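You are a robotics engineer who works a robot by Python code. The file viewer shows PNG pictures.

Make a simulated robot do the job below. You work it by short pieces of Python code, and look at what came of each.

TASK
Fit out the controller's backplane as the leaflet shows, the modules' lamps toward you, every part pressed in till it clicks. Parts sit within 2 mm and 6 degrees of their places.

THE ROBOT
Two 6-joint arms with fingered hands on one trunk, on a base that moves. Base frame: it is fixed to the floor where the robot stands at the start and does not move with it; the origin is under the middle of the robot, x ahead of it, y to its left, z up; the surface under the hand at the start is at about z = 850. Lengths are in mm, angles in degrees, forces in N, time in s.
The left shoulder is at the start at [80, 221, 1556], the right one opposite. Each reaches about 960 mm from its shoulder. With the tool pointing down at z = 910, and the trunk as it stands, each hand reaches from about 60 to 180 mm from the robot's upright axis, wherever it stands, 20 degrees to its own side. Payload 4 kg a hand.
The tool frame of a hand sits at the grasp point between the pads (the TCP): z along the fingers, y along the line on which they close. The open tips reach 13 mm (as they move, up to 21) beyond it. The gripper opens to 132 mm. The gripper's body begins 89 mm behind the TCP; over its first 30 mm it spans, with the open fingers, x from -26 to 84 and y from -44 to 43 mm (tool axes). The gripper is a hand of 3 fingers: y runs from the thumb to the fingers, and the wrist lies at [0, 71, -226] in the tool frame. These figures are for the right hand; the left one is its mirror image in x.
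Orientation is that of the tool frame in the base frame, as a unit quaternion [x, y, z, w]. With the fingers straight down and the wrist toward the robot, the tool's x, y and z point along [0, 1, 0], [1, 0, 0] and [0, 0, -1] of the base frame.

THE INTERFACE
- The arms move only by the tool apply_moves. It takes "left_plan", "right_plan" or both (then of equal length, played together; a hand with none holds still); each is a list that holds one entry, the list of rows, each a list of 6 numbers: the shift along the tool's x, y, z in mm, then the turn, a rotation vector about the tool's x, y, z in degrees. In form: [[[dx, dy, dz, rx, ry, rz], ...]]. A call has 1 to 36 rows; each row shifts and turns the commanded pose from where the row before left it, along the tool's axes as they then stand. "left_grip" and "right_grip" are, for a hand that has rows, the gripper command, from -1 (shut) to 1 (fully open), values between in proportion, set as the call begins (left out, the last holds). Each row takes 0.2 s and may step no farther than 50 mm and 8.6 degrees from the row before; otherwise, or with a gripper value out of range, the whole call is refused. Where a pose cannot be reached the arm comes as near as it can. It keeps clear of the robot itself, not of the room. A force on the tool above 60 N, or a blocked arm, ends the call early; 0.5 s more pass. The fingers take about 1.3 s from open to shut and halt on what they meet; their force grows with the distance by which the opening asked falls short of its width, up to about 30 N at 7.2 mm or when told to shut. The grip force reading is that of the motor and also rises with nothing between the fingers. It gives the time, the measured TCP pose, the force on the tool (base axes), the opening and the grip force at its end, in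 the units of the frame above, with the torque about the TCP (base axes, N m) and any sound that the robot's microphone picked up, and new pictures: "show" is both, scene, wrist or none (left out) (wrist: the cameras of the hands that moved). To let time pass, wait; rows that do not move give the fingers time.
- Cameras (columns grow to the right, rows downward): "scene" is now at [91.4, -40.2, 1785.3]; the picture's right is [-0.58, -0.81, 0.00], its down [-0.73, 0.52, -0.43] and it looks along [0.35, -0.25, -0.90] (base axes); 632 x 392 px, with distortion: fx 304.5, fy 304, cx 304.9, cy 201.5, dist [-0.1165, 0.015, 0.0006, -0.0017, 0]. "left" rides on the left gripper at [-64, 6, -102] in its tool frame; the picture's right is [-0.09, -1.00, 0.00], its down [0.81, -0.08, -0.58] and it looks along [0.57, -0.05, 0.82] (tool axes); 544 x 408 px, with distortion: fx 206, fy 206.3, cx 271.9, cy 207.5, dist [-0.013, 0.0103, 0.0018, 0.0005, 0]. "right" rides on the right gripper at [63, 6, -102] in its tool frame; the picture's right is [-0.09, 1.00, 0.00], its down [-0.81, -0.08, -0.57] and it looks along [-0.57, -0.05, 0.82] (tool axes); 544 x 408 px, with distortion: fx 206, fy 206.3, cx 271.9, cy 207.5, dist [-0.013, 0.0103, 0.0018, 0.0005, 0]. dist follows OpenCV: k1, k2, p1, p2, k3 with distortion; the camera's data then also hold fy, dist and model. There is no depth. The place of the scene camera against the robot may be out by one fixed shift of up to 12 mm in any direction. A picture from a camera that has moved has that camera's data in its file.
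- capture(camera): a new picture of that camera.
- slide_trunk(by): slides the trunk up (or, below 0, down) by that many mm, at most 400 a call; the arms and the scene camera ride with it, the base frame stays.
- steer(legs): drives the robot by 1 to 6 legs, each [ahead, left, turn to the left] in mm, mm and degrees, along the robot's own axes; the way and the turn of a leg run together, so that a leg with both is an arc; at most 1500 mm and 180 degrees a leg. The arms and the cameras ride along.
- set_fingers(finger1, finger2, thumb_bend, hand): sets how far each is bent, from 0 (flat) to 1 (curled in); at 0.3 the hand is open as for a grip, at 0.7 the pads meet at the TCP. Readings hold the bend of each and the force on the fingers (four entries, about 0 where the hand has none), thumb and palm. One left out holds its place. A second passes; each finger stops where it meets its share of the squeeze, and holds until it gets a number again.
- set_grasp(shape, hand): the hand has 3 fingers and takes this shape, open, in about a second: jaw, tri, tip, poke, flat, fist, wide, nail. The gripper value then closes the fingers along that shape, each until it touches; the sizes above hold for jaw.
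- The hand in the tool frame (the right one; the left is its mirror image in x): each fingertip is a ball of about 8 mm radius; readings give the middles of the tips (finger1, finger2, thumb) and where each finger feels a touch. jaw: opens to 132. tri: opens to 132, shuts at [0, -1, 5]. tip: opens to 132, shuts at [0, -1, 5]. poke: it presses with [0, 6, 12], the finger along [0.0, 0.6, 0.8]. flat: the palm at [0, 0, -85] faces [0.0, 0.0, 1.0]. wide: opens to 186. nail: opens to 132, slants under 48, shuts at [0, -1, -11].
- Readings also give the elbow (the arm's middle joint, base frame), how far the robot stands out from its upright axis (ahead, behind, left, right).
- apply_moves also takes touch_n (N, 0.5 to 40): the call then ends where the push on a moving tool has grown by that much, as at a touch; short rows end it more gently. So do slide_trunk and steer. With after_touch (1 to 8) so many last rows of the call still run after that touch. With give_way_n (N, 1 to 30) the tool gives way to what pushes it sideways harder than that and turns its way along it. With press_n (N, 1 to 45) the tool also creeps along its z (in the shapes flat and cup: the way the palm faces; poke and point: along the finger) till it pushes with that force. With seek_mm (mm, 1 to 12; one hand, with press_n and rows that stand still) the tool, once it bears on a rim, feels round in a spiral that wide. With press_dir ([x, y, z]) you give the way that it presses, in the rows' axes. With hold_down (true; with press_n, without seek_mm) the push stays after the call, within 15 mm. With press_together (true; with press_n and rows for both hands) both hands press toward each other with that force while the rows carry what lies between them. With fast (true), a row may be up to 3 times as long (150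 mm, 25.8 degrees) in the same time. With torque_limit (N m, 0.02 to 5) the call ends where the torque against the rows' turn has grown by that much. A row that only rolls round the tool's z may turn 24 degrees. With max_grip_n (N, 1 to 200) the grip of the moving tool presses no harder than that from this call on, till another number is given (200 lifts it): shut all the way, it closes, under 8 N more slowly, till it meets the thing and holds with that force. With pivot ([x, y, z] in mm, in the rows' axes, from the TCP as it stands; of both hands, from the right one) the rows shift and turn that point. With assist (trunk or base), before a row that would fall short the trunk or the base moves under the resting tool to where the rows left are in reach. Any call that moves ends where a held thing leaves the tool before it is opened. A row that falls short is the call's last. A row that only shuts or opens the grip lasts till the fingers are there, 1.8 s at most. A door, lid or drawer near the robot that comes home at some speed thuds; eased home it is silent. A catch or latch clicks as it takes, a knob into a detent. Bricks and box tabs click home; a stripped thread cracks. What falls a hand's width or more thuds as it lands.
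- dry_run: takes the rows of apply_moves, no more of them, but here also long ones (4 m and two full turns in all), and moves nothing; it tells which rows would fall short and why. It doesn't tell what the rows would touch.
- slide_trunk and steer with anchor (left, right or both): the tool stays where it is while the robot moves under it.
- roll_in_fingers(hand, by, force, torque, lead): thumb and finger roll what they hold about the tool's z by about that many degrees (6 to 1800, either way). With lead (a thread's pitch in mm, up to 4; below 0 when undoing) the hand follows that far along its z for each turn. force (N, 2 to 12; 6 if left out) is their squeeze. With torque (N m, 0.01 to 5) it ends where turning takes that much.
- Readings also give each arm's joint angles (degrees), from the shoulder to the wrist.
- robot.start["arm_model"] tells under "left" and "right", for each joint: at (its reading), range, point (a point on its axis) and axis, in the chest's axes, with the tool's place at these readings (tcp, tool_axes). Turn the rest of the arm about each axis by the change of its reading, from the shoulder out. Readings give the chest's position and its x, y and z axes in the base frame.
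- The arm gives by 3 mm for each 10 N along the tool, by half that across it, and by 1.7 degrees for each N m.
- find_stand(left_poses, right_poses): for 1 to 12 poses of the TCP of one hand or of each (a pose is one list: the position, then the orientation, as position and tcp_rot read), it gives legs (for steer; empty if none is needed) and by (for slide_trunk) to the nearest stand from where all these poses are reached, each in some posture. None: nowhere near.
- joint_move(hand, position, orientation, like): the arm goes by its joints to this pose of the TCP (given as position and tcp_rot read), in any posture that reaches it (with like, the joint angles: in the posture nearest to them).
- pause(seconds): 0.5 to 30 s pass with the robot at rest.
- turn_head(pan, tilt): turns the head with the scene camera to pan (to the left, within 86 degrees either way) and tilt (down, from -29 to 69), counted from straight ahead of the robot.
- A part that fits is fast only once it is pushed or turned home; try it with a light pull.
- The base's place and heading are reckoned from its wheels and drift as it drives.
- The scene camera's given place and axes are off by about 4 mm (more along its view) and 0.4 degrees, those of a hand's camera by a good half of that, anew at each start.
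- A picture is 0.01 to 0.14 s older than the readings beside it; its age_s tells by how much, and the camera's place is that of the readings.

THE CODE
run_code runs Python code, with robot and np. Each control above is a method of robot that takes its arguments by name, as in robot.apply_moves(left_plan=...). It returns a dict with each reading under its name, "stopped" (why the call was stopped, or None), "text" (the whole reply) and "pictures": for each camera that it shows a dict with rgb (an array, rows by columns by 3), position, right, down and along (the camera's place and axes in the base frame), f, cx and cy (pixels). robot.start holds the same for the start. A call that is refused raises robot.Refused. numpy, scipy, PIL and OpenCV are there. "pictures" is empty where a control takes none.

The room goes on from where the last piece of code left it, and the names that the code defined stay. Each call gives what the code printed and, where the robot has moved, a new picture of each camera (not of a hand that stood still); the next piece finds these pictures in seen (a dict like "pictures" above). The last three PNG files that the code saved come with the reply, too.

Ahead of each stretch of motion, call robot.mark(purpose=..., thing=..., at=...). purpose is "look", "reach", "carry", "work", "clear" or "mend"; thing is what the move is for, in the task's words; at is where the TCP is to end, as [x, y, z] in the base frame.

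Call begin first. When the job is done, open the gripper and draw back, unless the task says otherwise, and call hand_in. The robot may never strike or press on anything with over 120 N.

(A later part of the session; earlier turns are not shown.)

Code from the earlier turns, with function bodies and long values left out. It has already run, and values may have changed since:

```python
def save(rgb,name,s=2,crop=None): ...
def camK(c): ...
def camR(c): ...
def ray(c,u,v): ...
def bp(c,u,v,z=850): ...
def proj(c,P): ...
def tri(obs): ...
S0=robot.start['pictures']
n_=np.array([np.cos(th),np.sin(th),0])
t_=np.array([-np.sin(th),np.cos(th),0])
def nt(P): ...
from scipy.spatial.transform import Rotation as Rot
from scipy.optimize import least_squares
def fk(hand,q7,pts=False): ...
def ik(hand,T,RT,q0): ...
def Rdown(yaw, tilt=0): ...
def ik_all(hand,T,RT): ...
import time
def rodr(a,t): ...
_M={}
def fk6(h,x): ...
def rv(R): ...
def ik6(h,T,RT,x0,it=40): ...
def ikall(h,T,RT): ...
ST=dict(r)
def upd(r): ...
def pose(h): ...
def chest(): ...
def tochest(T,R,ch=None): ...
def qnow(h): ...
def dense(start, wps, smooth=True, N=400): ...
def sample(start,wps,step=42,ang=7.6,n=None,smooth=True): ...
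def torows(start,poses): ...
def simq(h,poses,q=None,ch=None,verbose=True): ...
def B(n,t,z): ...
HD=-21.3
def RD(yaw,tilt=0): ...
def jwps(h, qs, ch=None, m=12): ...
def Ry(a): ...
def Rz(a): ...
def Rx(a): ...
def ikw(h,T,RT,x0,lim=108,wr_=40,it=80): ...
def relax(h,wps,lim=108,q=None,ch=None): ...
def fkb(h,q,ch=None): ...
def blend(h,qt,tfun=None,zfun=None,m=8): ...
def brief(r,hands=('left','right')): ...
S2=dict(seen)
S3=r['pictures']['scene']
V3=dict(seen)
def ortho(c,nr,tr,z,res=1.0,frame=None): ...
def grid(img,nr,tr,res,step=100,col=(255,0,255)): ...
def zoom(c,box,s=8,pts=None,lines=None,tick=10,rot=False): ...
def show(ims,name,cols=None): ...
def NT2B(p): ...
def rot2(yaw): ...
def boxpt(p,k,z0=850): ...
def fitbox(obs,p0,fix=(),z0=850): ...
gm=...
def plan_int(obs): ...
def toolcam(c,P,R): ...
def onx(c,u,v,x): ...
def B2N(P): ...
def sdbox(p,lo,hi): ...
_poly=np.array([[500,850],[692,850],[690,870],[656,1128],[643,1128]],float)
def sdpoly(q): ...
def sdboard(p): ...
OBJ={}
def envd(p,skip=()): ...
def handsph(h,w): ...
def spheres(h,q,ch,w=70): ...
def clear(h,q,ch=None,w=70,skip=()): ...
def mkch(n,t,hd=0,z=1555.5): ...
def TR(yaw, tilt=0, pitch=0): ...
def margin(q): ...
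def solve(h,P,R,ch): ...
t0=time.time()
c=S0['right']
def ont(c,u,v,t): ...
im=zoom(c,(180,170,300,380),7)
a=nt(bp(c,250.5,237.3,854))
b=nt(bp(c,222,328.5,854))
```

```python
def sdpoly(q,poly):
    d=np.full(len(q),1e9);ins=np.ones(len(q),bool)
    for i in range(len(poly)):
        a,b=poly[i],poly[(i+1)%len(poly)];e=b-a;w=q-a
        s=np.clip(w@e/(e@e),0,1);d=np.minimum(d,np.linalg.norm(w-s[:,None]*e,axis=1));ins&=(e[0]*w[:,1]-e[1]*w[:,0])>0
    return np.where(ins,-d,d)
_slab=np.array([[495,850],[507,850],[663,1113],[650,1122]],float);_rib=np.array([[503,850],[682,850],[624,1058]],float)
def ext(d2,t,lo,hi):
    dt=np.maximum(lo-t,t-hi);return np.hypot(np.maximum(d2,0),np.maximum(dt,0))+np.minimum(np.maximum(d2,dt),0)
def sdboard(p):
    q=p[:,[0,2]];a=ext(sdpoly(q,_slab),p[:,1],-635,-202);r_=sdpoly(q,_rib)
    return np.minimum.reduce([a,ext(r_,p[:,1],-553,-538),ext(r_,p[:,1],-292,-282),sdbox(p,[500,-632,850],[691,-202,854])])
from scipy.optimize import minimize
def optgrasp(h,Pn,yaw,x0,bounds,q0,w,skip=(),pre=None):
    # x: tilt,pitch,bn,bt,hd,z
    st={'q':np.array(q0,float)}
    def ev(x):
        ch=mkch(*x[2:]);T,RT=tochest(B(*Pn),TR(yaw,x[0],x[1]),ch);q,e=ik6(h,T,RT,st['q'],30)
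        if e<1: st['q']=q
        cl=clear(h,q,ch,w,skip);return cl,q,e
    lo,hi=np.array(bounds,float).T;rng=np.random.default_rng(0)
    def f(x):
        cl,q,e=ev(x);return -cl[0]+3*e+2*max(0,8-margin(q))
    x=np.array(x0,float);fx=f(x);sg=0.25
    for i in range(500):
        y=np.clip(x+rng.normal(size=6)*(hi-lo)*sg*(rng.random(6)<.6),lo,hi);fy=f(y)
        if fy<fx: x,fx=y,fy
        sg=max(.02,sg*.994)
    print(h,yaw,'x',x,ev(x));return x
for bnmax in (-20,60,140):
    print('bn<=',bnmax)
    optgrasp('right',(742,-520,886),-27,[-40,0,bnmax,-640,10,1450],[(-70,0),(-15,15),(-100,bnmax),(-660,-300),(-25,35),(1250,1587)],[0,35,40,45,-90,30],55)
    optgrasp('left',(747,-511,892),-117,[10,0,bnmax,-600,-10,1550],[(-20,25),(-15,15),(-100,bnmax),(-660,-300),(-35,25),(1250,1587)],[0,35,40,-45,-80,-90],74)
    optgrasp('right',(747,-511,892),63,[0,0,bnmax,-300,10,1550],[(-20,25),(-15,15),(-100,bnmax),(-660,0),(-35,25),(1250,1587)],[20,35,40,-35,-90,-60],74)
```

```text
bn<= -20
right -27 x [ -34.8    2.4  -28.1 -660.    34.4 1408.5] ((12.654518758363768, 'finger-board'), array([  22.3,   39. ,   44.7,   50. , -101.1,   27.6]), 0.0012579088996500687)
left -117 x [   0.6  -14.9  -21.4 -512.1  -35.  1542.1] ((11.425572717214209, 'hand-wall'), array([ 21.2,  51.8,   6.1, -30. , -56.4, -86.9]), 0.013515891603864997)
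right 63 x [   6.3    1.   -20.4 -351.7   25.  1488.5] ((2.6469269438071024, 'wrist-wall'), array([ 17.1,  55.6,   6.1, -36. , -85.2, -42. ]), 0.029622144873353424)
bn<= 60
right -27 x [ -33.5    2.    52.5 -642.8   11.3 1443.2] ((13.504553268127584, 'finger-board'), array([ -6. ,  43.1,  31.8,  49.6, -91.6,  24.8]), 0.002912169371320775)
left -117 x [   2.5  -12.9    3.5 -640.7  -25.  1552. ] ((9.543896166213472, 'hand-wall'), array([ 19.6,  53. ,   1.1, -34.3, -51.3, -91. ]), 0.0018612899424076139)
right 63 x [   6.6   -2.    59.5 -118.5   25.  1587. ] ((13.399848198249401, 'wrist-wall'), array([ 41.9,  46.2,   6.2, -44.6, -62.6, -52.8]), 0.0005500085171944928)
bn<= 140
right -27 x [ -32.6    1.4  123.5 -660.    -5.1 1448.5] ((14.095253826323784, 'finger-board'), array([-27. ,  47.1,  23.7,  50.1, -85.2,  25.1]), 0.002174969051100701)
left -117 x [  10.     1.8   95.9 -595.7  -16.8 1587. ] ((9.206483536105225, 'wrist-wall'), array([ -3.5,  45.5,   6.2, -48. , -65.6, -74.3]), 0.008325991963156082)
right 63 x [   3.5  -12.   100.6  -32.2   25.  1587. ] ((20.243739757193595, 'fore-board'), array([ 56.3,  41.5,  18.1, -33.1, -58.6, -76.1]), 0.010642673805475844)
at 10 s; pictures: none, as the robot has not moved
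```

```python
c=V3['right']
rm=fitbox([(c,(-1,-1,0),(269.5,240.6)),(c,(1,-1,0),(249.6,251.8)),(c,(-1,1,0),(278.3,249)),(c,(1,-1,1),(247.3,271)),(c,(-1,1,1),(278.8,267.6))],[580,-690,-25,56,30,52],fix=(3,4,5))
OBJ.update(red=(rm[0],rm[1],rm[2],56,30,60),black=(760,-949,88,56,30,60),fb1=(682,-722,20,28,28,34),fb2=(762,-760,0,28,28,34),rel4=(535,-800,0,32,32,37),pblack=(655,-915,0,34,34,26),fw2=(585,-878,0,28,28,34))
for st in [(45,-645,12,1440),(30,-660,15,1420),(20,-670,20,1400),(0,-680,20,1380),(0,-680,10,1330),(-20,-690,15,1330)]:
    ch=mkch(*st);print(st)
    for nm,Pn,R,w in [('grey pick',(745,-514,888),TR(-27,-34),55),('grey ins',(385,-515,900),TR(-90,-34),30),('grey above',(385,-515,960),TR(-90,-34),30),('black pick',(760,-949,892),TR(88,15),74),('black ins',(385,-555,900),TR(0,15),56)]:
        print('  ',nm,[(q,clear('right',q,ch,w,('black',))) for q in solve('right',B(*Pn),R,ch) if q[4]<0])
```

```text
fit [ 569.4 -682.5  -32.8   56.    30.    52. ] res [ 0.2 -0.2 -0.1 -0.1 -0.  -0.6 -0.2  0.4  0.1  0.5]
(45, -645, 12, 1440)
   grey pick [(array([ -5.9,  42.8,  33.4,  49.3, -90. ,  26. ]), (6.107696763498893, 'fore-board'))]
   grey ins [(array([-59.9, -16.6, 115.7, -15.4, -50.7, 153.8]), (55.65195619738438, 'finger-table'))]
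   grey above [(array([-59.9, -15.3, 124.7, -13.6, -60.7, 150.6]), (79.71107667595231, 'elbow-fence'))]
   black pick [(array([ 15.4,  23.9,  71.6, -40.1, -82. , -85. ]), (29.080502656158046, 'finger-wall'))]
   black ins []
(30, -660, 15, 1420)
   grey pick [(array([ -3.5,  43. ,  36.6,  49.4, -91.7,  28.9]), (7.669852487286654, 'fore-board'))]
   grey ins [(array([-56.5, -14.9, 117.6, -14.3, -54.1, 152.1]), (55.64530705191271, 'finger-table'))]
   grey above [(array([-56.5, -13. , 126.2, -12.8, -64.3, 149.2]), (86.1273009693665, 'elbow-fence'))]
   black pick [(array([ 17.5,  24.7,  73.7, -40.1, -84.8, -86.2]), (29.052223056120738, 'finger-wall'))]
   black ins []
(20, -670, 20, 1400)
   grey pick [(array([  1.6,  39.5,  46.5,  49.7, -95.9,  33.7]), (9.363711416175505, 'fore-board'))]
   grey ins [(array([-52.6, -15.2, 121.2, -14.7, -57.6, 152.2]), (55.648287098182664, 'finger-table'))]
   grey above [(array([-52.5, -12.6, 129.4, -13.3, -68. , 149.3]), (90.85610567716935, 'elbow-fence'))]
   black pick [(array([ 22.8,  23.9,  78.2, -39.9, -87.5, -88.9]), (29.05269547928151, 'finger-wall'))]
   black ins []
(0, -680, 20, 1380)
   grey pick [(array([  1.3,  44.8,  40.2,  49.7, -95. ,  33.1]), (9.429378274427563, 'fore-board'))]
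   grey ins [(array([-49.4, -12. , 121.9, -11.4, -60.7, 147.8]), (55.645644401950904, 'finger-table'))]
   grey above [(array([-49.4,  -8.8, 129.6, -10.5, -71.4, 145.5]), (92.2365514246948, 'elbow-table'))]
   black pick [(array([ 21.7,  27.6,  75.8, -40.1, -89.1, -88.9]), (29.052808303630513, 'finger-wall'))]
   black ins []
(0, -680, 10, 1330)
   grey pick [(array([ -9.8,  56.8,  25.3,  49.7, -92.4,  31.6]), (9.911147063440524, 'fore-board'))]
   grey ins [(array([-55.4,  -4. , 123.1,  -7.3, -69.1, 142.2]), (54.979956267821905, 'elbow-table'))]
   grey above [(array([-55.3,   0.7, 129.3,  -6.9, -79.9, 140.7]), (50.57025563237217, 'elbow-table'))]
   black pick [(array([  9.2,  34.6,  72.5, -40.8, -93.5, -89.4]), (29.05242545718488, 'finger-wall'))]
   black ins []
(-20, -690, 15, 1330)
   grey pick []
   grey ins [(array([-49.8,  -4.1, 123.1,  -6.9, -69. , 141.7]), (55.64474497463334, 'finger-table'))]
   grey above [(array([-49.8,   0.7, 129.3,  -6.5, -79.9, 140.3]), (51.639159346812534, 'elbow-table'))]
   black pick [(array([ 14.3,  35.1,  71.7, -40.7, -93.2, -89.3]), (29.052761342094527, 'finger-wall'))]
   black ins []
at 10 s; pictures: none, as the robot has not moved
```

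```python
def chk(h,poses,ch=None,q=None,w=70,skip=(),every=1,quiet=False):
    ch=ch or chest();out=simq(h,poses,q=q,ch=ch,verbose=False);worst=(1e9,'')
    for i,((P,R),(qq,e,_)) in enumerate(zip(poses,out)):
        cl=clear(h,qq,ch,w,skip)
        if cl[0]<worst[0]: worst=(round(cl[0],1),cl[1],i)
        if not quiet and (i%every==0 or i==len(poses)-1): print(i,nt(P),qq,'e%.1f'%e,'%.0f %s'%cl)
    print('worst',worst,'max e %.1f'%max(o[1] for o in out),'min margin %.0f'%min(margin(o[0]) for o in out))
    return out[-1][0]
chA=mkch(20,-675,20,1400)
for tilt,pitch in [(-34,0),(-36,0),(-36,3),(-38,3),(-34,3)]:
    R=TR(-27,tilt,pitch);q,e=ik6('right',*tochest(B(745,-514,888),R,chA),[1.6,39.5,46.5,49.7,-95.9,33.7])
    c_,rad,names=spheres('right',q,chA,52);D=envd(c_)
    print(tilt,pitch,{k:(round(float((D[k]-rad).min())),names[(D[k]-rad).argmin()]) for k in ('wall','board')},[round(float(v)) for v in (D['board']-rad)[[9,10,11,12,13,14,15,16,17,18]]])
R=TR(-27,-36,2)
wp=[(B(725,-640,975),R),(B(738,-560,945),R),(B(742,-524,915),R),(B(745,-514,888),R)]
G0=(B(690,-740,1000),R)
q,e=ik6('right',*tochest(*G0,chA),[1.6,39.5,46.5,49.7,-95.9,33.7]);print(q,e)
chk('right',[G0]+sample(G0,wp,step=20),chA,q,w=52)
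```

```text
-34 0 {'wall': (15, 'finger'), 'board': (10, 'fore')} [10, 24, 45, 56, 71, 55, 55, 54, 23, 38]
-36 0 {'wall': (15, 'finger'), 'board': (14, 'fore')} [14, 26, 45, 57, 72, 55, 55, 53, 22, 38]
-36 3 {'wall': (9, 'wrist'), 'board': (18, 'finger')} [21, 37, 58, 69, 83, 65, 62, 58, 28, 45]
-38 3 {'wall': (12, 'wrist'), 'board': (17, 'finger')} [25, 40, 58, 71, 85, 65, 62, 57, 27, 44]
-34 3 {'wall': (6, 'wrist'), 'board': (17, 'fore')} [17, 34, 59, 69, 82, 65, 63, 59, 29, 46]
[  24.8   26.    87.8   60.9 -116.    43.5] 80.74535045977666
0 [ 690. -740. 1000.] [  24.8   26.    87.8   60.9 -116.    43.5] e80.7 21 finger-wall
1 [ 697.7 -722.5  996.6] [  22.6   26.7   85.7   59.9 -116.    43.3] e68.3 20 finger-wall
2 [ 704.7 -704.8  992.7] [  20.5   27.6   83.5   59.  -116.    43.1] e55.8 20 finger-wall
3 [ 711.2 -687.   988.3] [  18.5   28.4   81.3   58.1 -116.    42.8] e43.4 21 finger-wall
4 [ 717.  -669.   983.5] [  16.6   29.3   79.    57.3 -116.    42.5] e31.0 23 finger-wall
5 [ 722.2 -651.   978.3] [  14.7   30.1   76.5   56.6 -116.    42.1] e18.6 25 finger-wall
6 [ 726.6 -632.9  972.8] [  12.9   31.    74.1   55.9 -116.    41.8] e6.3 27 wrist-wall
7 [ 730.2 -614.6  967.2] [  11.1   32.    71.6   55.3 -114.9   41.4] e0.0 23 wrist-wall
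8 [ 733.1 -596.4  961. ] [   9.4   32.9   69.    54.8 -112.5   41. ] e0.0 20 wrist-wall
9 [ 735.6 -578.4  954. ] [   7.7   33.9   66.1   54.2 -110.1   40.4] e0.0 18 wrist-wall
10 [ 737.9 -561.   945.6] [   6.1   35.    62.8   53.7 -107.5   39.5] e0.0 16 wrist-wall
11 [ 739.6 -544.6  935.4] [   4.6   36.1   59.1   53.2 -104.8   38.3] e0.0 15 wrist-wall
12 [ 741.  -529.9  922.7] [   3.3   37.4   54.8   52.7 -101.9   36.6] e0.0 14 wrist-wall
13 [ 743.1 -519.6  906.5] [  2.4  39.   49.3  52.2 -98.9  34. ] e0.0 13 wrist-wall
14 [ 745. -514.  888.] [  2.   40.8  42.9  51.8 -95.7  30.6] e0.0 12 wrist-wall
worst (12.1, 'wrist-wall', 14) max e 80.7 min margin -6
at 10 s; pictures: none, as the robot has not moved
```

```python
def fkB(h,X):
    ax,pt,at,tcp,ta,rg=_M[h];N=len(X)
    R=np.tile(np.eye(3),(N,1,1));p=np.zeros((N,3));P=np.zeros((N,6,3));A=np.zeros((N,6,3))
    for i in range(6):
        P[:,i]=R@pt[i]+p;A[:,i]=R@ax[i];a=ax[i]
        K=np.array([[0,-a[2],a[1]],[a[2],0,-a[0]],[-a[1],a[0],0]]);t=np.radians(X[:,i]-at[i])[:,None,None]
        Ri=np.eye(3)+np.sin(t)*K+(1-np.cos(t))*(K@K)
        p=np.einsum('nij,nj->ni',R,pt[i]-Ri@pt[i])+p;R=R@Ri
    return R@tcp+p,R@ta,P,A
_fs=np.array([.2,.35,.48,.58,.68,.78,.88]);_fr=[52,48,36,35,36,45,45]
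def sphB(h,X,ch,w=70,held=None):
    p,C=ch;T,R,P,A=fkB(h,X);H=handsph(h,w)
    if held is not None: H=np.vstack([H,held])
    S=np.concatenate([P[:,2:3],P[:,2:3]+(P[:,4:5]-P[:,2:3])*_fs[None,:,None],P[:,4:5]+A[:,4:5]*np.array([-22,0,22])[None,:,None],
        P[:,4:5]+(P[:,5:6]-P[:,4:5])*np.array([.5,1])[None,:,None],T[:,None]+np.einsum('nij,kj->nki',R,H[:,:3])],1)
    rad=np.r_[68,_fr,42,42,42,40,40,H[:,3]]
    return B2N(S@C.T+p),rad,T,R,S
def clrB(h,X,ch,w=70,skip=(),held=None):
    c_,rad,T,R,S=sphB(h,X,ch,w,held);N,K=c_.shape[:2]
    D=envd(c_.reshape(-1,3),skip);d=np.minimum.reduce(list(D.values())).reshape(N,K)-rad
    d=np.minimum(d,sdbox(S,[-160,-150,-700],[95,150,100])-rad)
    return d.min(1),T,R
def optpath(h,q0,q1,ch,w=70,skip=(),held=None,K=3,want=45,init=None,iters=60,seed=0,M=28):
    q0=np.array(q0,float);q1=np.array(q1,float);L=np.linspace(0,1,K+2);s=np.linspace(0,1,M)
    from scipy.interpolate import CubicSpline
    Wm=CubicSpline(L,np.eye(K+2),bc_type='natural')(s)
    c0=clrB(h,np.array([q0,q1]),ch,w,skip,held)[0]
    need=np.minimum(want,np.minimum(c0[0]+s*220,c0[1]+(1-s)*220))
    def cost(V):
        n=len(V);Q=np.concatenate([np.tile(q0,(n,1,1)),V,np.tile(q1,(n,1,1))],1);X=np.einsum('mk,nkj->nmj',Wm,Q)
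        d,T,R=clrB(h,X.reshape(-1,6),ch,w,skip,held);d=d.reshape(n,M);T=T.reshape(n,M,3)
        lim=np.maximum(0,np.abs(X[...,4])-108)+np.maximum(0,np.abs(X[...,3])-156)+np.maximum(0,np.abs(X[...,5])-164)+np.maximum(0,X[...,2]-140)+np.maximum(0,12-X[...,2])
        return (np.diff(X,axis=1)**2).sum((1,2))*M/400+(np.diff(T,axis=1)**2).sum((1,2))*M/4000+(np.maximum(0,need-d)**2).sum(1)*0.3+(lim[:,1:-1]**2).sum(1)*3,X,d
    mu=np.array([q0+(q1-q0)*a for a in L[1:-1]]) if init is None else np.array(init,float)
    rng=np.random.default_rng(seed);sg=np.full(mu.shape,9.);best=(cost(mu[None])[0][0],mu)
    for it in range(iters):
        V=mu+rng.normal(size=(40,)+mu.shape)*sg;c_=cost(V)[0];i=np.argsort(c_)[:8]
        if c_[i[0]]<best[0]: best=(c_[i[0]],V[i[0]])
        sg=0.8*sg+0.2*np.sqrt(((V[i]-mu)**2).mean(0))+0.02;mu=V[i].mean(0)
    cm=cost(mu[None])[0][0]
    if cm<best[0]: best=(cm,mu)
    c_,X,d=cost(best[1][None]);print('path cost %.0f'%c_[0],'clear',np.round(d[0]).astype(int).tolist())
    return X[0]
def qposes(h,X,ch,end=None,start=None):
    T,R,_,_=fkB(h,X);p,C=ch;P=T@C.T+p;R=C@R;s=np.linspace(0,1,len(X))
    out=[]
    dP0=start[0]-P[0] if start else np.zeros(3);dR0=rv(start[1]@R[0].T) if start else np.zeros(3)
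    for i in range(1,len(X)):
        out.append((P[i]+dP0*(1-s[i]),Rot.from_rotvec(dR0*(1-s[i])).as_matrix()@R[i]))
    if end: out[-1]=end
    return out
RG=TR(-27,-36,2)
G1=(B(733,-590,960),RG)
q1,e=ik6('right',*tochest(*G1,chA),[9,33,69,55,-110,41]);print(q1,e)
for yaw in (-27,-33,-40):
    G1=(B(733,-600,965),TR(yaw,-36,0));q1,e=ik6('right',*tochest(*G1,chA),[9,33,69,55,-110,41]);print(yaw,q1,e,clear('right',q1,chA,52))
G1=(B(733,-600,965),TR(-36,-36,0));q1,e=ik6('right',*tochest(*G1,chA),[9,33,69,55,-110,41])
t0=time.time()
X=optpath('right',qnow('right'),q1,chA,w=60)
print(time.time()-t0)
chk('right',qposes('right',X,chA),chA,qnow('right'),w=60,every=2)
```

```text
[   8.8   33.1   68.5   54.7 -111.9   41.1] 0.00015934716758175517
-27 [   9.4   31.6   72.2   54.  -112.1   42.1] 0.0005283441065973778 (22.06169763578648, 'hand-board')
-33 [   9.    29.    76.5   54.2 -108.2   47.4] 0.014270996533248224 (16.028672196594357, 'hand-board')
-40 [   8.4   26.2   81.    53.6 -103.3   53.4] 9.930893251852181e-05 (6.872375640486631, 'hand-board')
path cost 2050 clear [19, 24, 30, 29, 30, 30, 30, 23, 11, 2, 25, 65, 72, 57, 50, 47, 51, 63, 80, 83, 68, 54, 52, 58, 48, 32, 28, 12]
7.813871622085571
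0 [ 425.6 -790.8  906.9] [ -12.3  -25.4  135.2  -41.5  -93.1 -108. ] e0.0 60 finger-rel4
2 [ 432.4 -795.4  919.1] [-13.3 -32.4 138.6 -45.1 -83.  -96.6] e0.0 36 elbow-fence
4 [ 456.3 -783.9  945.2] [-12.9 -33.3 140.6 -46.7 -76.9 -89.7] e0.0 34 elbow-fence
6 [ 513.  -758.9  987.2] [-10.3 -24.4 140.4 -45.1 -77.6 -90.6] e0.0 68 elbow-fence
8 [ 602.6 -732.1 1065. ] [ -5.   -4.6 137.5 -39.2 -85.7 -99.6] e0.0 54 finger-board
10 [ 681.5 -722.3 1178. ] [   2.    18.1  132.9  -29.2  -97.  -110.3] e0.0 65 finger-board
12 [ 718.8 -730.  1273.1] [   9.8   34.6  128.   -15.2 -106.1 -115.1] e0.0 57 finger-wall
14 [ 726.2 -732.9 1279.7] [  17.2   36.6  123.8    2.4 -108.4 -107.1] e0.0 47 finger-wall
16 [ 715.6 -722.5 1219.4] [  23.    27.2  119.9   21.2 -105.   -87.3] e0.0 63 finger-wall
18 [ 699.  -713.4 1146.4] [ 26.4  14.6 115.3  38.  -99.8 -60.6] e0.0 83 finger-board
20 [ 697.9 -708.6 1074.3] [ 26.3   7.2 108.8  49.5 -96.7 -31.9] e0.0 73 finger-board
22 [ 713.6 -688.7 1011.6] [ 22.5   8.8 100.   54.7 -97.5  -4. ] e0.0 58 finger-wall
24 [ 730.2 -649.2  971.7] [  16.3   16.7   89.6   55.5 -101.1   23.1] e0.0 32 cam-board
26 [ 733. -600.  965.] [   8.8   27.8   78.5   54.  -106.1   50. ] e0.0 12 hand-board
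worst (12.1, 'hand-board', 26) max e 0.0 min margin -1
at 10 s; pictures: none, as the robot has not moved
```

```python
def clrB(h,X,ch,w=70,skip=(),held=None):
    c_,rad,T,R,S=sphB(h,X,ch,w,held);N,K=c_.shape[:2]
    D=envd(c_.reshape(-1,3),skip);d=np.minimum.reduce(list(D.values())).reshape(N,K)-rad
    ds=sdbox(S,[-160,-130,-700],[95,130,100])-rad;ds[:,:3]=99;d[:,0]+=25
    return np.minimum(d,ds).min(1),T,R
chAh=mkch(20,-675,20,1555.5)
Gv=(B(712,-700,1000),TR(-42,-36,6))
qv,e=ik6('right',*tochest(*Gv,chA),[22,9,100,54,-97,40]);print(qv,e,clear('right',qv,chA,52),clear('right',qv,chAh,52))
for yaw,tl,pi in [(-42,-36,0),(-50,-30,0),(-45,-45,0),(-45,-36,-10),(-35,-36,-20),(-30,-45,-15)]:
    Gv=(B(715,-700,990),TR(yaw,tl,pi))
    qv,e=ik6('right',*tochest(*Gv,chA),[22,9,100,54,-97,40]);print(yaw,tl,pi,qv,round(e,1),clear('right',qv,chA,52),clear('right',qv,mkch(20,-675,20,1480),52),clear('right',qv,chAh,52))
```

```text
[  20.3   24.7   88.2   62.2 -116.    55. ] 8.767939634615402 (46.991496129091274, 'finger-wall') (46.991496129091274, 'finger-wall')
-42 -36 0 [  18.9   22.    91.9   56.9 -113.7   54.3] 0.0 (50.104661947956814, 'finger-board') (36.24594582439452, 'finger-board') (48.42831507832158, 'finger-board')
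-50 -30 0 [  16.7   22.    94.1   53.  -111.3   64.9] 0.0 (43.54018597533467, 'finger-board') (28.361502398520095, 'finger-board') (47.651547214202566, 'finger-board')
-45 -45 0 [  20.9   17.    95.3   60.7 -106.6   49.2] 0.0 (50.96172044583918, 'finger-board') (36.06517864259358, 'finger-board') (47.88866785244118, 'finger-board')
-45 -36 -10 [  15.5   16.8  100.9   47.6 -105.9   58.3] 0.0 (41.903507820700426, 'finger-board') (26.40505555797006, 'finger-board') (42.191242688517846, 'finger-board')
-35 -36 -20 [  14.    15.3  103.4   41.8 -106.    51.2] 0.0 (36.7482237487639, 'cam-board') (28.165840905141522, 'finger-board') (38.583114513136394, 'finger-board')
-30 -45 -15 [  19.3   15.6   98.7   53.4 -107.4   40.6] 0.0 (52.57371763576795, 'finger-board') (38.91630201726368, 'finger-board') (44.04231085446116, 'finger-board')
at 10 s; pictures: none, as the robot has not moved
```

```python
def basent():
    x,y,a=ST['robot x, y, heading'];p=nt(np.array([x,y,0.]));return np.array([p[0],p[1],a-HD])
def leg_to(n,t,hd,frm=None):
    b=basent() if frm is None else np.array(frm,float);dh=hd-b[2];d=Rz(-(b[2]+dh/2))@np.array([n-b[0],t-b[1],0])
    k=1 if abs(dh)<1e-3 else np.radians(dh/2)/np.sin(np.radians(dh/2))
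    return [float(d[0]*k),float(d[1]*k),float(dh)]
def L3(P): return [round(float(v),1) for v in P]
lg=leg_to(20,-675,20);print(lg)
robot.mark(purpose='reach',thing='grey module',at=L3(B(745,-514,888)))
r=upd(robot.steer(legs=[lg]));brief(r);print(basent())
```

```text
[19.315158177022592, -165.87122240118518, 19.7]
t 12.6 stopped: None
left pos [ 101.7 -320.2 1060.7] F [ 0.9 -0.1 -0.1] w 72.8 gf 0.0 q [  11.1  -22.3  134.1  -35.1  -91.1 -123.4]
right pos [ 101.7 -889.6 1061.9] F [-0.7 -0.1  0.6] w 72.3 gf 0.0 q [ -11.6  -21.   133.3  -39.4  -98.8 -114.5]
[  18.4 -679.5   19.6]
at 13 s; pictures: scene, right, left
```

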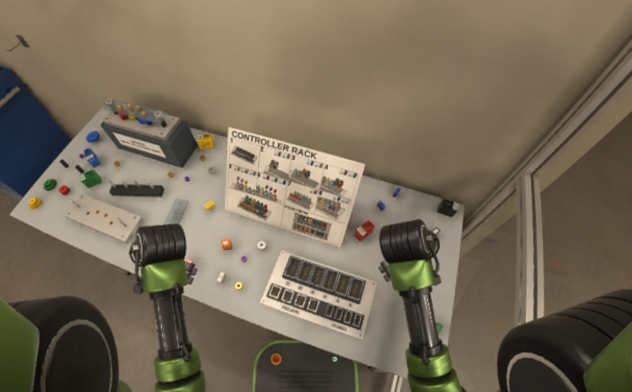

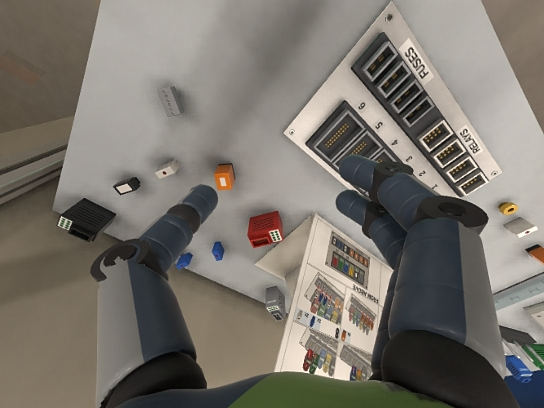

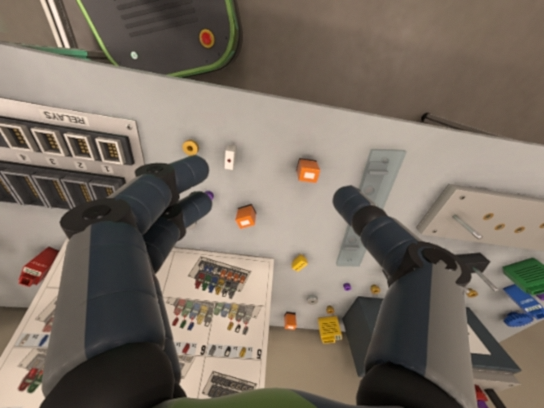

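```python
V4=dict(seen)
def boxedges(L,W,z0,z1,cx=0,cy=0):
    v=np.array([[cx+a*L/2,cy+b*W/2,z] for z in (z0,z1) for a,b in ((1,1),(-1,1),(-1,-1),(1,-1))],float)
    return [(v[i],v[j]) for i,j in [(0,1),(1,2),(2,3),(3,0),(4,5),(5,6),(6,7),(7,4),(0,4),(1,5),(2,6),(3,7)]]
def rect(L,W,z,cx=0,cy=0): return boxedges(L,W,z,z,cx,cy)[:4]
MODEL={'module':boxedges(56,30,0,52)+boxedges(33,19.2,52,60,9.5)+rect(16.2,26.8,52,-18.2),
       'relay':boxedges(28,22,0,36),'plug':boxedges(32,18,7,22)+boxedges(26,12,0,7),'fuse':boxedges(26,12,0,32)}
def lines_of(c,edges,P,R,col=(255,0,255),seg=3):
    out=[]
    for a,b in edges:
        uv=proj(c,(np.linspace(a,b,seg+1))@R.T+P)
        out+=[(uv[i],uv[i+1],col) for i in range(seg)]
    return out
def ntpose(n,t,yaw,z=850): return B(n,t,z),Rz(yaw+HD)
def ovl(c,kind,P,R,s=None,pad=12,extra=None,raw=False):
    E=MODEL[kind] if isinstance(kind,str) else kind
    L=lines_of(c,E,P,R);uv=np.array([l[0] for l in L]+[l[1] for l in L]);lo=uv.min(0)-pad;hi=uv.max(0)+pad
    s=s or max(2,int(520/max(hi-lo)))
    return zoom(c,(lo[0],lo[1],hi[0],hi[1]),s,lines=None if raw else L+(extra or []))
c=V4['right']
show([ovl(c,'module',*ntpose(*p),raw=rw) for rw in (False,True) for p in (gm[:3],rm[:3],(760,-949,88))],'a.png',3)
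show([zoom(c,(280,215,400,385),8,rot=True,tick=0)],'b.png')
```

```text
at 13 s; pictures: a.png, b.png
```

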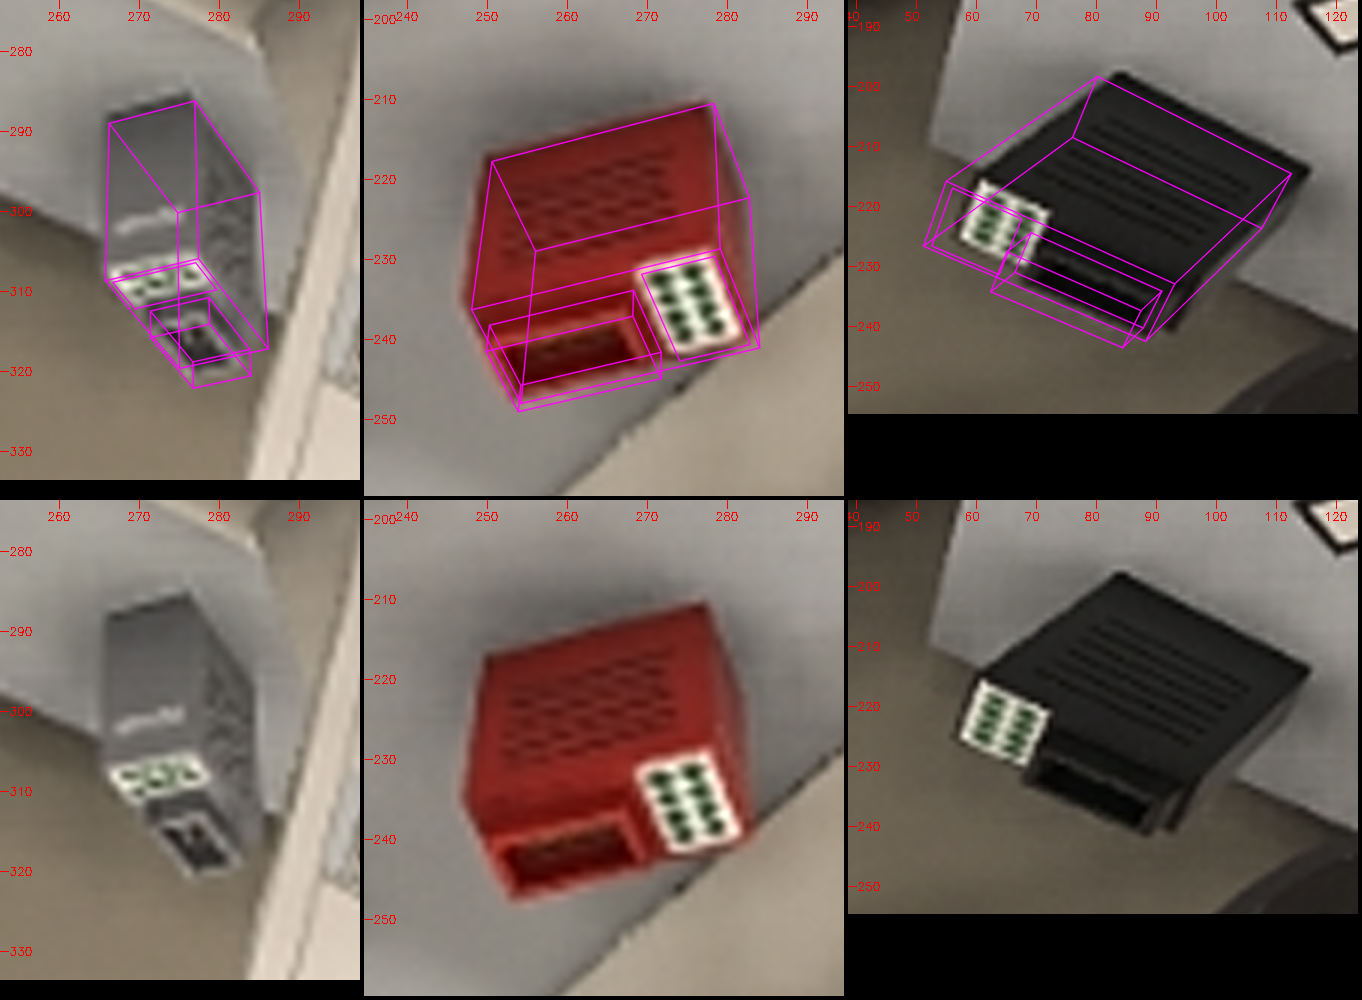

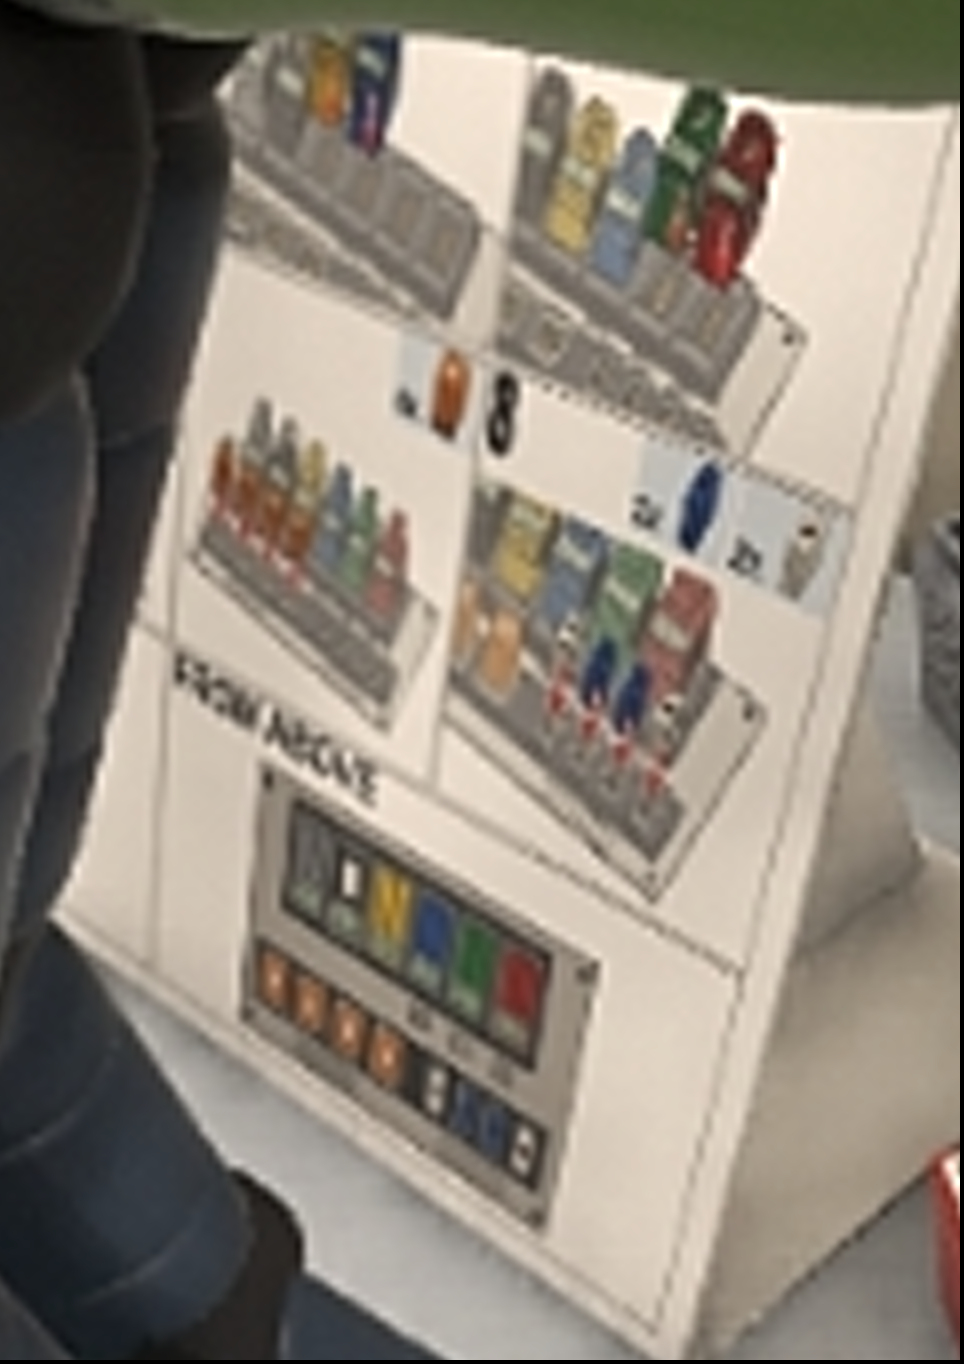

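```python
OBJ['black']=(760,-943,88,56,30,60)
ch=chest();chl=(ch[0]-[0,0,155],ch[1]);print(ch[0])
Gv=(B(720,-715,990),TR(-42,-43,-4))
qv,e=ik6('right',*tochest(*Gv,chl),[22,9,100,54,-97,40]);print(qv,e)
X=optpath('right',qnow('right'),qv,ch,w=70,want=55)
wp=qposes('right',X,ch,start=pose('right'));pr=sample(pose('right'),wp)
chk('right',pr,every=2)
print(len(pr),robot.dry_run(right_plan=[torows(pose('right'),pr)])['text'])
print([clear('right',qv,(ch[0]-[0,0,d],ch[1]),55) for d in (0,40,80,120,155)])
```

```text
[-225.9 -642.6 1554.6]
[  20.2   19.2   93.9   57.3 -107.7   48.4] 0.00011829921805594724
path cost 139 clear [52, 56, 60, 65, 70, 75, 80, 86, 92, 98, 99, 99, 99, 97, 93, 92, 93, 96, 99, 97, 91, 84, 77, 70, 62, 56, 52, 45]
0 [ 428.  -786.4 1062.4] [  -9.3  -19.9  133.1  -37.1  -99.1 -109.6] e0.0 77 elbow-fence
2 [ 450.7 -778.3 1066.4] [ -4.5 -18.8 133.1 -32.4 -98.9 -99.1] e0.0 87 elbow-fence
4 [ 475.6 -773.6 1073.5] [  0.1 -17.7 132.9 -27.5 -98.7 -88.5] e0.0 96 elbow-fence
6 [ 501.7 -771.3 1082.2] [  4.3 -16.3 132.3 -22.2 -98.7 -77.6] e0.0 103 elbow-fence
8 [ 527.8 -768.8 1090.4] [  7.8 -14.6 130.9 -16.2 -99.2 -66.3] e0.0 110 elbow-fence
10 [ 553.  -764.1 1096.8] [  10.6  -12.4  128.8   -9.2 -100.   -54.5] e0.0 112 finger-board
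12 [ 576.6 -758.  1102.6] [  12.8  -10.   126.3   -1.4 -101.   -42.4] e0.0 98 finger-board
14 [ 598.3 -753.3 1109.3] [  14.8   -7.7  123.7    6.8 -101.8  -30.2] e0.0 91 finger-board
16 [ 618.7 -750.8 1116.6] [  16.7   -5.2  121.2   15.4 -102.4  -17.9] e0.0 94 finger-board
18 [ 639.1 -749.  1122.6] [  18.3   -2.3  118.    24.1 -103.    -5.4] e0.0 99 finger-board
20 [ 660.6 -745.6 1126.4] [  19.5    1.7  113.8   32.6 -103.8    7.6] e0.0 86 finger-board
22 [ 683.1 -738.6 1129.1] [  20.1    6.7  108.1   41.  -104.9   21. ] e0.0 71 finger-board
24 [ 703.9 -728.  1134.1] [  20.3   12.7  101.3   49.2 -106.2   34.6] e0.0 56 finger-board
26 [ 720.1 -715.  1145. ] [  20.2   19.2   93.9   57.3 -107.7   48.4] e0.0 44 finger-wall
worst (44.4, 'finger-wall', 26) max e 0.0 min margin 2
27 every row is in reach
right fingertips at the last pose, as now bent (base frame): [[439.0, -963.0, 1152.0], [424.0, -971.0, 1135.0], [395.0, -886.0, 1140.0]]
[(49.827455006477976, 'finger-wall'), (45.32752901519836, 'finger-board'), (49.827455006477976, 'finger-wall'), (49.827455006477976, 'finger-wall'), (49.827455006477976, 'finger-wall')]
at 13 s; pictures: scene
```

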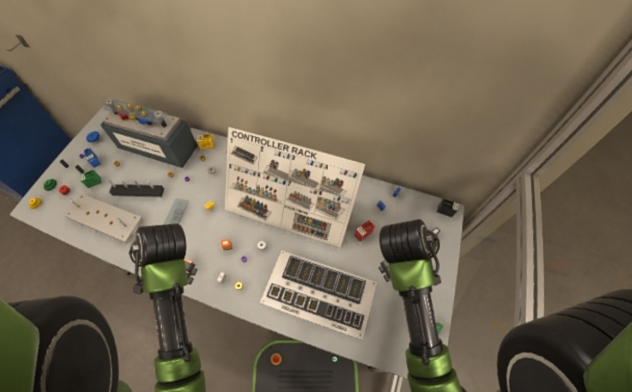

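```python
def gv(w): return float(np.clip(w/66-1,-1,1))
robot.mark(purpose='reach',thing='grey module',at=L3(B(745,-514,888)))
r=upd(robot.apply_moves(right_plan=[torows(pose('right'),pr)],right_grip=gv(52),show='wrist'));brief(r,('right',))
V5=r['pictures']['right'];print(nt(pose('right')[0]))
r=upd(robot.slide_trunk(by=-155));brief(r);print(nt(pose('right')[0]),chest()[0])
show([zoom(V5,(0,0,544,408),2,tick=50)],'a.png')
```

```text
t 19.3 stopped: None
right pos [ 411.1 -928.4 1144.2] F [-0.9  0.3 -0.3] w 51.4 gf 0.1 q [  20.6   18.8   94.5   57.6 -108.1   48. ]
  > right joints allow a turn about the tool's z of: [120.0, -10.0]
[ 720.3 -715.6 1144.2]
t 21.7 stopped: None
left pos [ 102.8 -318.5  905.5] F [-0.5 -0.2  1. ] w 72.8 gf 0.1 q [  11.1  -22.4  134.3  -35.1  -91.1 -123.4]
right pos [ 410.8 -929.6  990.5] F [ 0.  -0.1 -0.3] w 51.4 gf 0.1 q [  20.6   18.7   94.8   57.5 -107.9   48.4]
[ 720.4 -716.9  990.5] [-227.5 -641.8 1401.8]
at 22 s; pictures: scene, right, left, a.png
```

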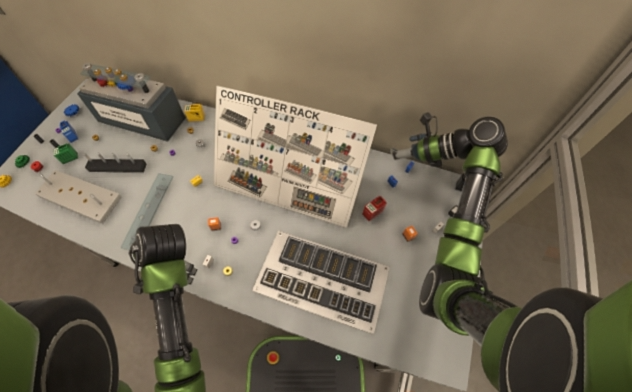

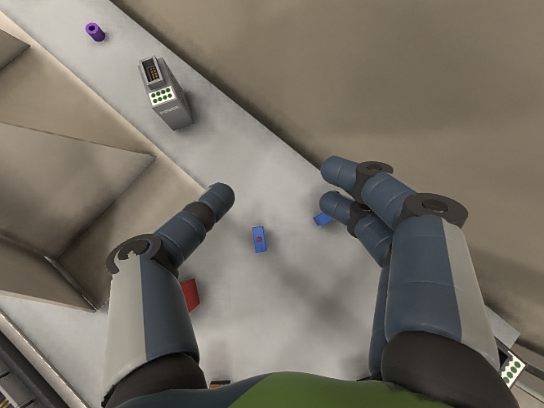

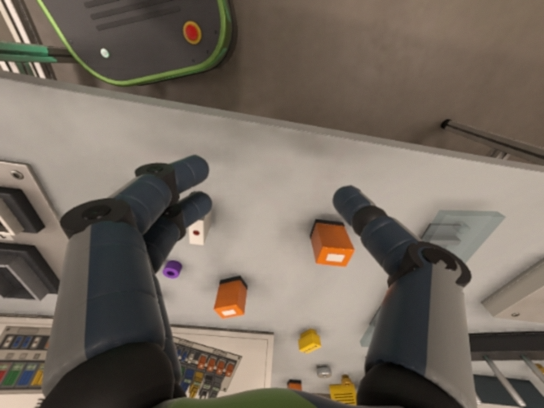

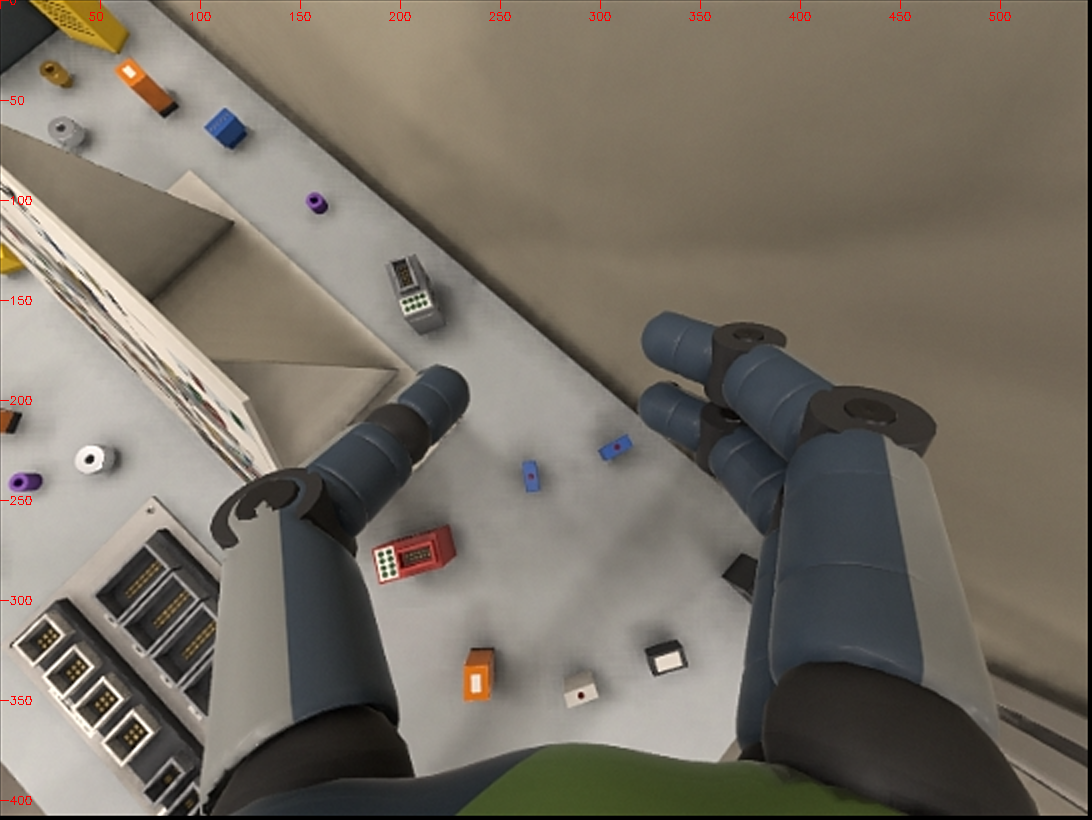

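```python
from scipy.ndimage import map_coordinates, gaussian_filter
V6=dict(seen)
def box(L,W,z0,z1,cx=0,cy=0): return (np.array([cx-L/2,cy-W/2,z0],float),np.array([cx+L/2,cy+W/2,z1],float))
SOL={'module':dict(boxes=[box(56,30,0,52),box(33,19.2,52,60,9.5)],rects=[(16.2,26.8,52.2,-18.2,0),(27,12.6,60,9.5,0)]),
     'relay':dict(boxes=[box(28,22,0,36)],rects=[]),'plug':dict(boxes=[box(32,18,7,22),box(26,12,0,7)],rects=[]),'fuse':dict(boxes=[box(26,12,0,32)],rects=[])}
def medges(m,eye):
    E=[]
    for bi,(lo,hi) in enumerate(m['boxes']):
        for ax in range(3):
            o=[a for a in range(3) if a!=ax]
            for s0 in (0,1):
                for s1 in (0,1):
                    a=np.zeros(3);a[o[0]]=(lo,hi)[s0][o[0]];a[o[1]]=(lo,hi)[s1][o[1]];b=a.copy();a[ax]=lo[ax];b[ax]=hi[ax]
                    f0=(eye[o[0]]-a[o[0]])*(2*s0-1)>0;f1=(eye[o[1]]-a[o[1]])*(2*s1-1)>0
                    if f0 or f1: E.append((a,b))
    for L,W,z,cx,cy in m['rects']:
        if eye[2]>z: E+=rect(L,W,z,cx,cy)
    return E+list(m.get('edges',[]))
def hitbox(P,eye,lo,hi,eps=0.35):
    d=eye-P;d=np.where(np.abs(d)<1e-9,1e-9,d);t1=(lo+eps-P)/d;t2=(hi-eps-P)/d
    tn=np.minimum(t1,t2).max(1);tf=np.maximum(t1,t2).min(1);return (tf>np.maximum(tn,0))&(tn<1)
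def fingermask(c,hand,st):
    P,R=np.array(st[hand+'_position'],float),Rot.from_quat(st[hand+'_tcp_rot']).as_matrix()
    tips=np.array(st[hand+'_fingertips']);S=[]
    for tp in tips:
        a=abs(tp[1]);sg=np.sign(tp[1]);w=2*(a-8);k=np.interp(w,[0,52,72,132],[40,51,55,55]);dj=np.interp(w,[0,52,72,132],[25,48,55,69])
        x0=tp[0] if abs(tp[0])<3 and sg<0 else np.sign(tp[0])*12
        ch_=np.array([np.r_[tp,9.5],[(tp[0]+x0)/2,sg*dj,-18,12],[x0,sg*k,-52,14],[x0,sg*30,-92,15]])
        for i in range(3): S+=list(np.linspace(ch_[i],ch_[i+1],7))
    S=np.array(S);S[:,:3]=S[:,:3]@R.T+P;return S
def tag(c,hand=None,st=None):
    c=dict(c)
    if hand:
        st=st or ST;c['hand']=hand;c['fs']=fingermask(c,hand,st);c['tcp']=(np.array(st[hand+'_position'],float),Rot.from_quat(st[hand+'_tcp_rot']).as_matrix());c['tips']=np.array(st[hand+'_fingertips'])
    return c
def grads(c):
    if 'G' not in c:
        I=np.asarray(c['rgb']).astype(np.float32);I=np.sqrt(I+8)*10
        c['G']=[np.stack([gaussian_filter(I[...,k],0.7,order=o) for k in range(3)]) for o in ((0,1),(1,0))]
    return c['G']
def samples(c,m,P,R,occ=(),dpx=2.0):
    eye=R.T@(np.array(c['position'])-P);pts=[];tan=[]
    for a,b in medges(m,eye):
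        uv=proj(c,np.array([a,b])@R.T+P);n=int(min(60,np.linalg.norm(uv[1]-uv[0])/dpx))
        if n<2: continue
        s=(np.arange(n)+.5)/n;L=np.linalg.norm(b-a);s=s[(s*L>min(1.2,.2*L))&((1-s)*L>min(1.2,.2*L))]
        pts+=list(a+s[:,None]*(b-a));tan+=[(b-a)/L]*len(s)
    if not pts: return np.zeros((0,3)),np.zeros((0,3))
    pts=np.array(pts);tan=np.array(tan);ok=np.ones(len(pts),bool)
    for lo,hi in m['boxes']+m.get('occ',[]): ok&=~hitbox(pts,eye,lo,hi)
    W=pts@R.T+P;E=np.array(c['position'])
    for (mo,Po,Ro) in occ:
        for lo,hi in mo['boxes']: ok&=~hitbox((W-Po)@Ro,Ro.T@(E-Po),lo-1.5,hi+1.5)
    if 'fs' in c:
        d=W-E;L=np.linalg.norm(d,axis=1);d=d/L[:,None];v=c['fs'][:,:3]-E;s=d@v.T
        ok&=~(((v**2).sum(1)[None]-s**2<c['fs'][:,3][None]**2)&(s<L[:,None]+3)&(s>0)).any(1)
    uv=proj(c,W);Hh,Ww=np.asarray(c['rgb']).shape[:2];Q=(W-E)@camR(c).T
    ok&=(uv[:,0]>4)&(uv[:,0]<Ww-5)&(uv[:,1]>4)&(uv[:,1]<(368 if 'fs' in c else Hh-5))&(Q[:,2]>15)
    return pts[ok],tan[ok]
def match(c,pts,tan,P,R,rng_):
    W=pts@R.T+P;uv=proj(c,W);tv=proj(c,W+0.5*tan@R.T)-uv;tv/=np.linalg.norm(tv,axis=1)[:,None]+1e-9;nv=np.stack([-tv[:,1],tv[:,0]],1)
    s=np.arange(-rng_,rng_+.01,0.2);U=uv[:,None]+s[None,:,None]*nv[:,None];Gx,Gy=grads(c);g=0
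    for k in range(3):
        gk=0
        for o in (-1,0,1):
            co=[U[...,1]+o*tv[:,1:2],U[...,0]+o*tv[:,0:1]]
            gk=gk+map_coordinates(Gx[k],co,order=3,prefilter=False,mode='nearest')*nv[:,0:1]+map_coordinates(Gy[k],co,order=3,prefilter=False,mode='nearest')*nv[:,1:2]
        g=g+(gk/3)**2
    g=np.sqrt(g);pk=np.zeros_like(g,bool);pk[:,1:-1]=(g[:,1:-1]>=g[:,:-2])&(g[:,1:-1]>g[:,2:])
    sc=np.where(pk,np.sqrt(g)*np.exp(-0.5*(s/(0.7*rng_))**2),0);i=sc.argmax(1);ii=np.arange(len(i));gm_=g[ii,i]*(sc[ii,i]>0)
    i=np.clip(i,1,len(s)-2);den=g[ii,i-1]-2*g[ii,i]+g[ii,i+1];off=np.clip(np.where(den<-1e-9,0.5*(g[ii,i-1]-g[ii,i+1])/np.minimum(den,-1e-9),0),-1,1)
    return uv+(s[i]+0.2*off)[:,None]*nv,nv,np.clip((gm_-1.5)/8,0,1)
def fitpose(cams,m,P,R,free=(0,1,5),rngs=(4,3,2,1.5,1.5),occ=(),prior=None,quiet=False):
    # free: 0-2 shift along the part's axes, 3-5 turn about them
    m=SOL[m] if isinstance(m,str) else m;free=list(free);P0,R0=np.array(P,float),R.copy();x=np.zeros(len(free))
    def PR(x):
        y=np.zeros(6);y[free]=x;return P0+R0@y[:3],R0@Rot.from_rotvec(np.radians(y[3:])).as_matrix()
    for rg in rngs:
        P,R=PR(x);M=[]
        for c in cams:
            pts,tan=samples(c,m,P,R,occ)
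            if len(pts): M.append((c,pts)+match(c,pts,tan,P,R,rg))
        def f(x):
            P,R=PR(x);e=[((proj(c,pts@R.T+P)-uv)*nv).sum(1)*np.sqrt(w) for c,pts,uv,nv,w in M]
            if prior is not None: e.append(np.repeat(x/np.array(prior),9)/6)
            return np.concatenate(e)
        s=least_squares(f,x,loss='cauchy',f_scale=max(0.35,rg/4),diff_step=None,x_scale=1.0);x=s.x
    if not quiet:
        sd=np.sqrt(np.diag(np.linalg.pinv(s.jac.T@s.jac)))*0.5*2
        print('fit d',np.round(x,2).tolist(),'sd',np.round(sd,2).tolist(),'n',len(s.fun),'med|res| %.2f'%np.median(np.abs(s.fun)))
    return PR(x)
def desc(P,R):
    Q=Rz(-HD)@R;return 'nt %s yaw %.1f tilt(n,t) %s'%(np.round(nt(P),2).tolist(),np.degrees(np.arctan2(Q[1,0],Q[0,0])),np.round(np.degrees(Q[:2,2]),1).tolist())
def ov2(c,m,P,R,s=None,pad=10,occ=(),size=520,more=()):
    m=SOL[m] if isinstance(m,str) else m;pts,tan=samples(c,m,P,R,occ,1.5);W=pts@R.T+P
    if len(pts)==0: return np.zeros((20,20,3),np.uint8)
    a=proj(c,W-0.2*tan@R.T);b=proj(c,W+0.2*tan@R.T);lo=a.min(0)-pad;hi=a.max(0)+pad;s=s or max(2,int(size/max(hi-lo)))
    return zoom(c,(lo[0],lo[1],hi[0],hi[1]),s,lines=[(p,q,(255,0,255)) for p,q in zip(a,b)]+list(more))
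c6=tag(V6['right'],'right')
PG,RGm=fitpose([c6],'module',*ntpose(*gm[:3]));print(desc(PG,RGm))
P2,R2=fitpose([c6],'module',PG,RGm,free=(0,1,2,5));print(desc(P2,R2))
P3,R3=fitpose([V5],'module',PG,RGm);print(desc(P3,R3))
show([ov2(c6,'module',PG,RGm,size=800),ov2(V5,'module',P3,R3,size=800)],'a.png')
print('wall edge',[nt(bp(c6,*uv))[0] for uv in [(112,0),(200,73),(315,165)]])
print('rib foot',nt(bp(c6,156,156,854)),'plate',nt(bp(c6,207,191,854)))
```

```text
fit d [0.24, -4.03, -0.07] sd [0.39, 0.2, 0.89] n 262 med|res| 0.23
nt [750.9, -512.71, 850.0] yaw 62.8 tilt(n,t) [0.0, 0.0]
fit d [4.19, 1.37, -4.62, 0.33] sd [2.25, 0.71, 2.33, 0.69] n 259 med|res| 0.15
nt [751.6, -508.36, 845.38] yaw 63.2 tilt(n,t) [0.0, 0.0]
fit d [-6.91, -0.14, 0.23] sd [0.62, 0.34, 1.14] n 153 med|res| 0.21
nt [747.88, -518.92, 850.0] yaw 63.1 tilt(n,t) [0.0, 0.0]
wall edge [np.float64(810.1264362962887), np.float64(808.9608745713887), np.float64(810.1961365701222)]
rib foot [ 681.6 -546.7  854. ] plate [ 691.9 -630.6  854. ]
at 22 s; pictures: a.png
```

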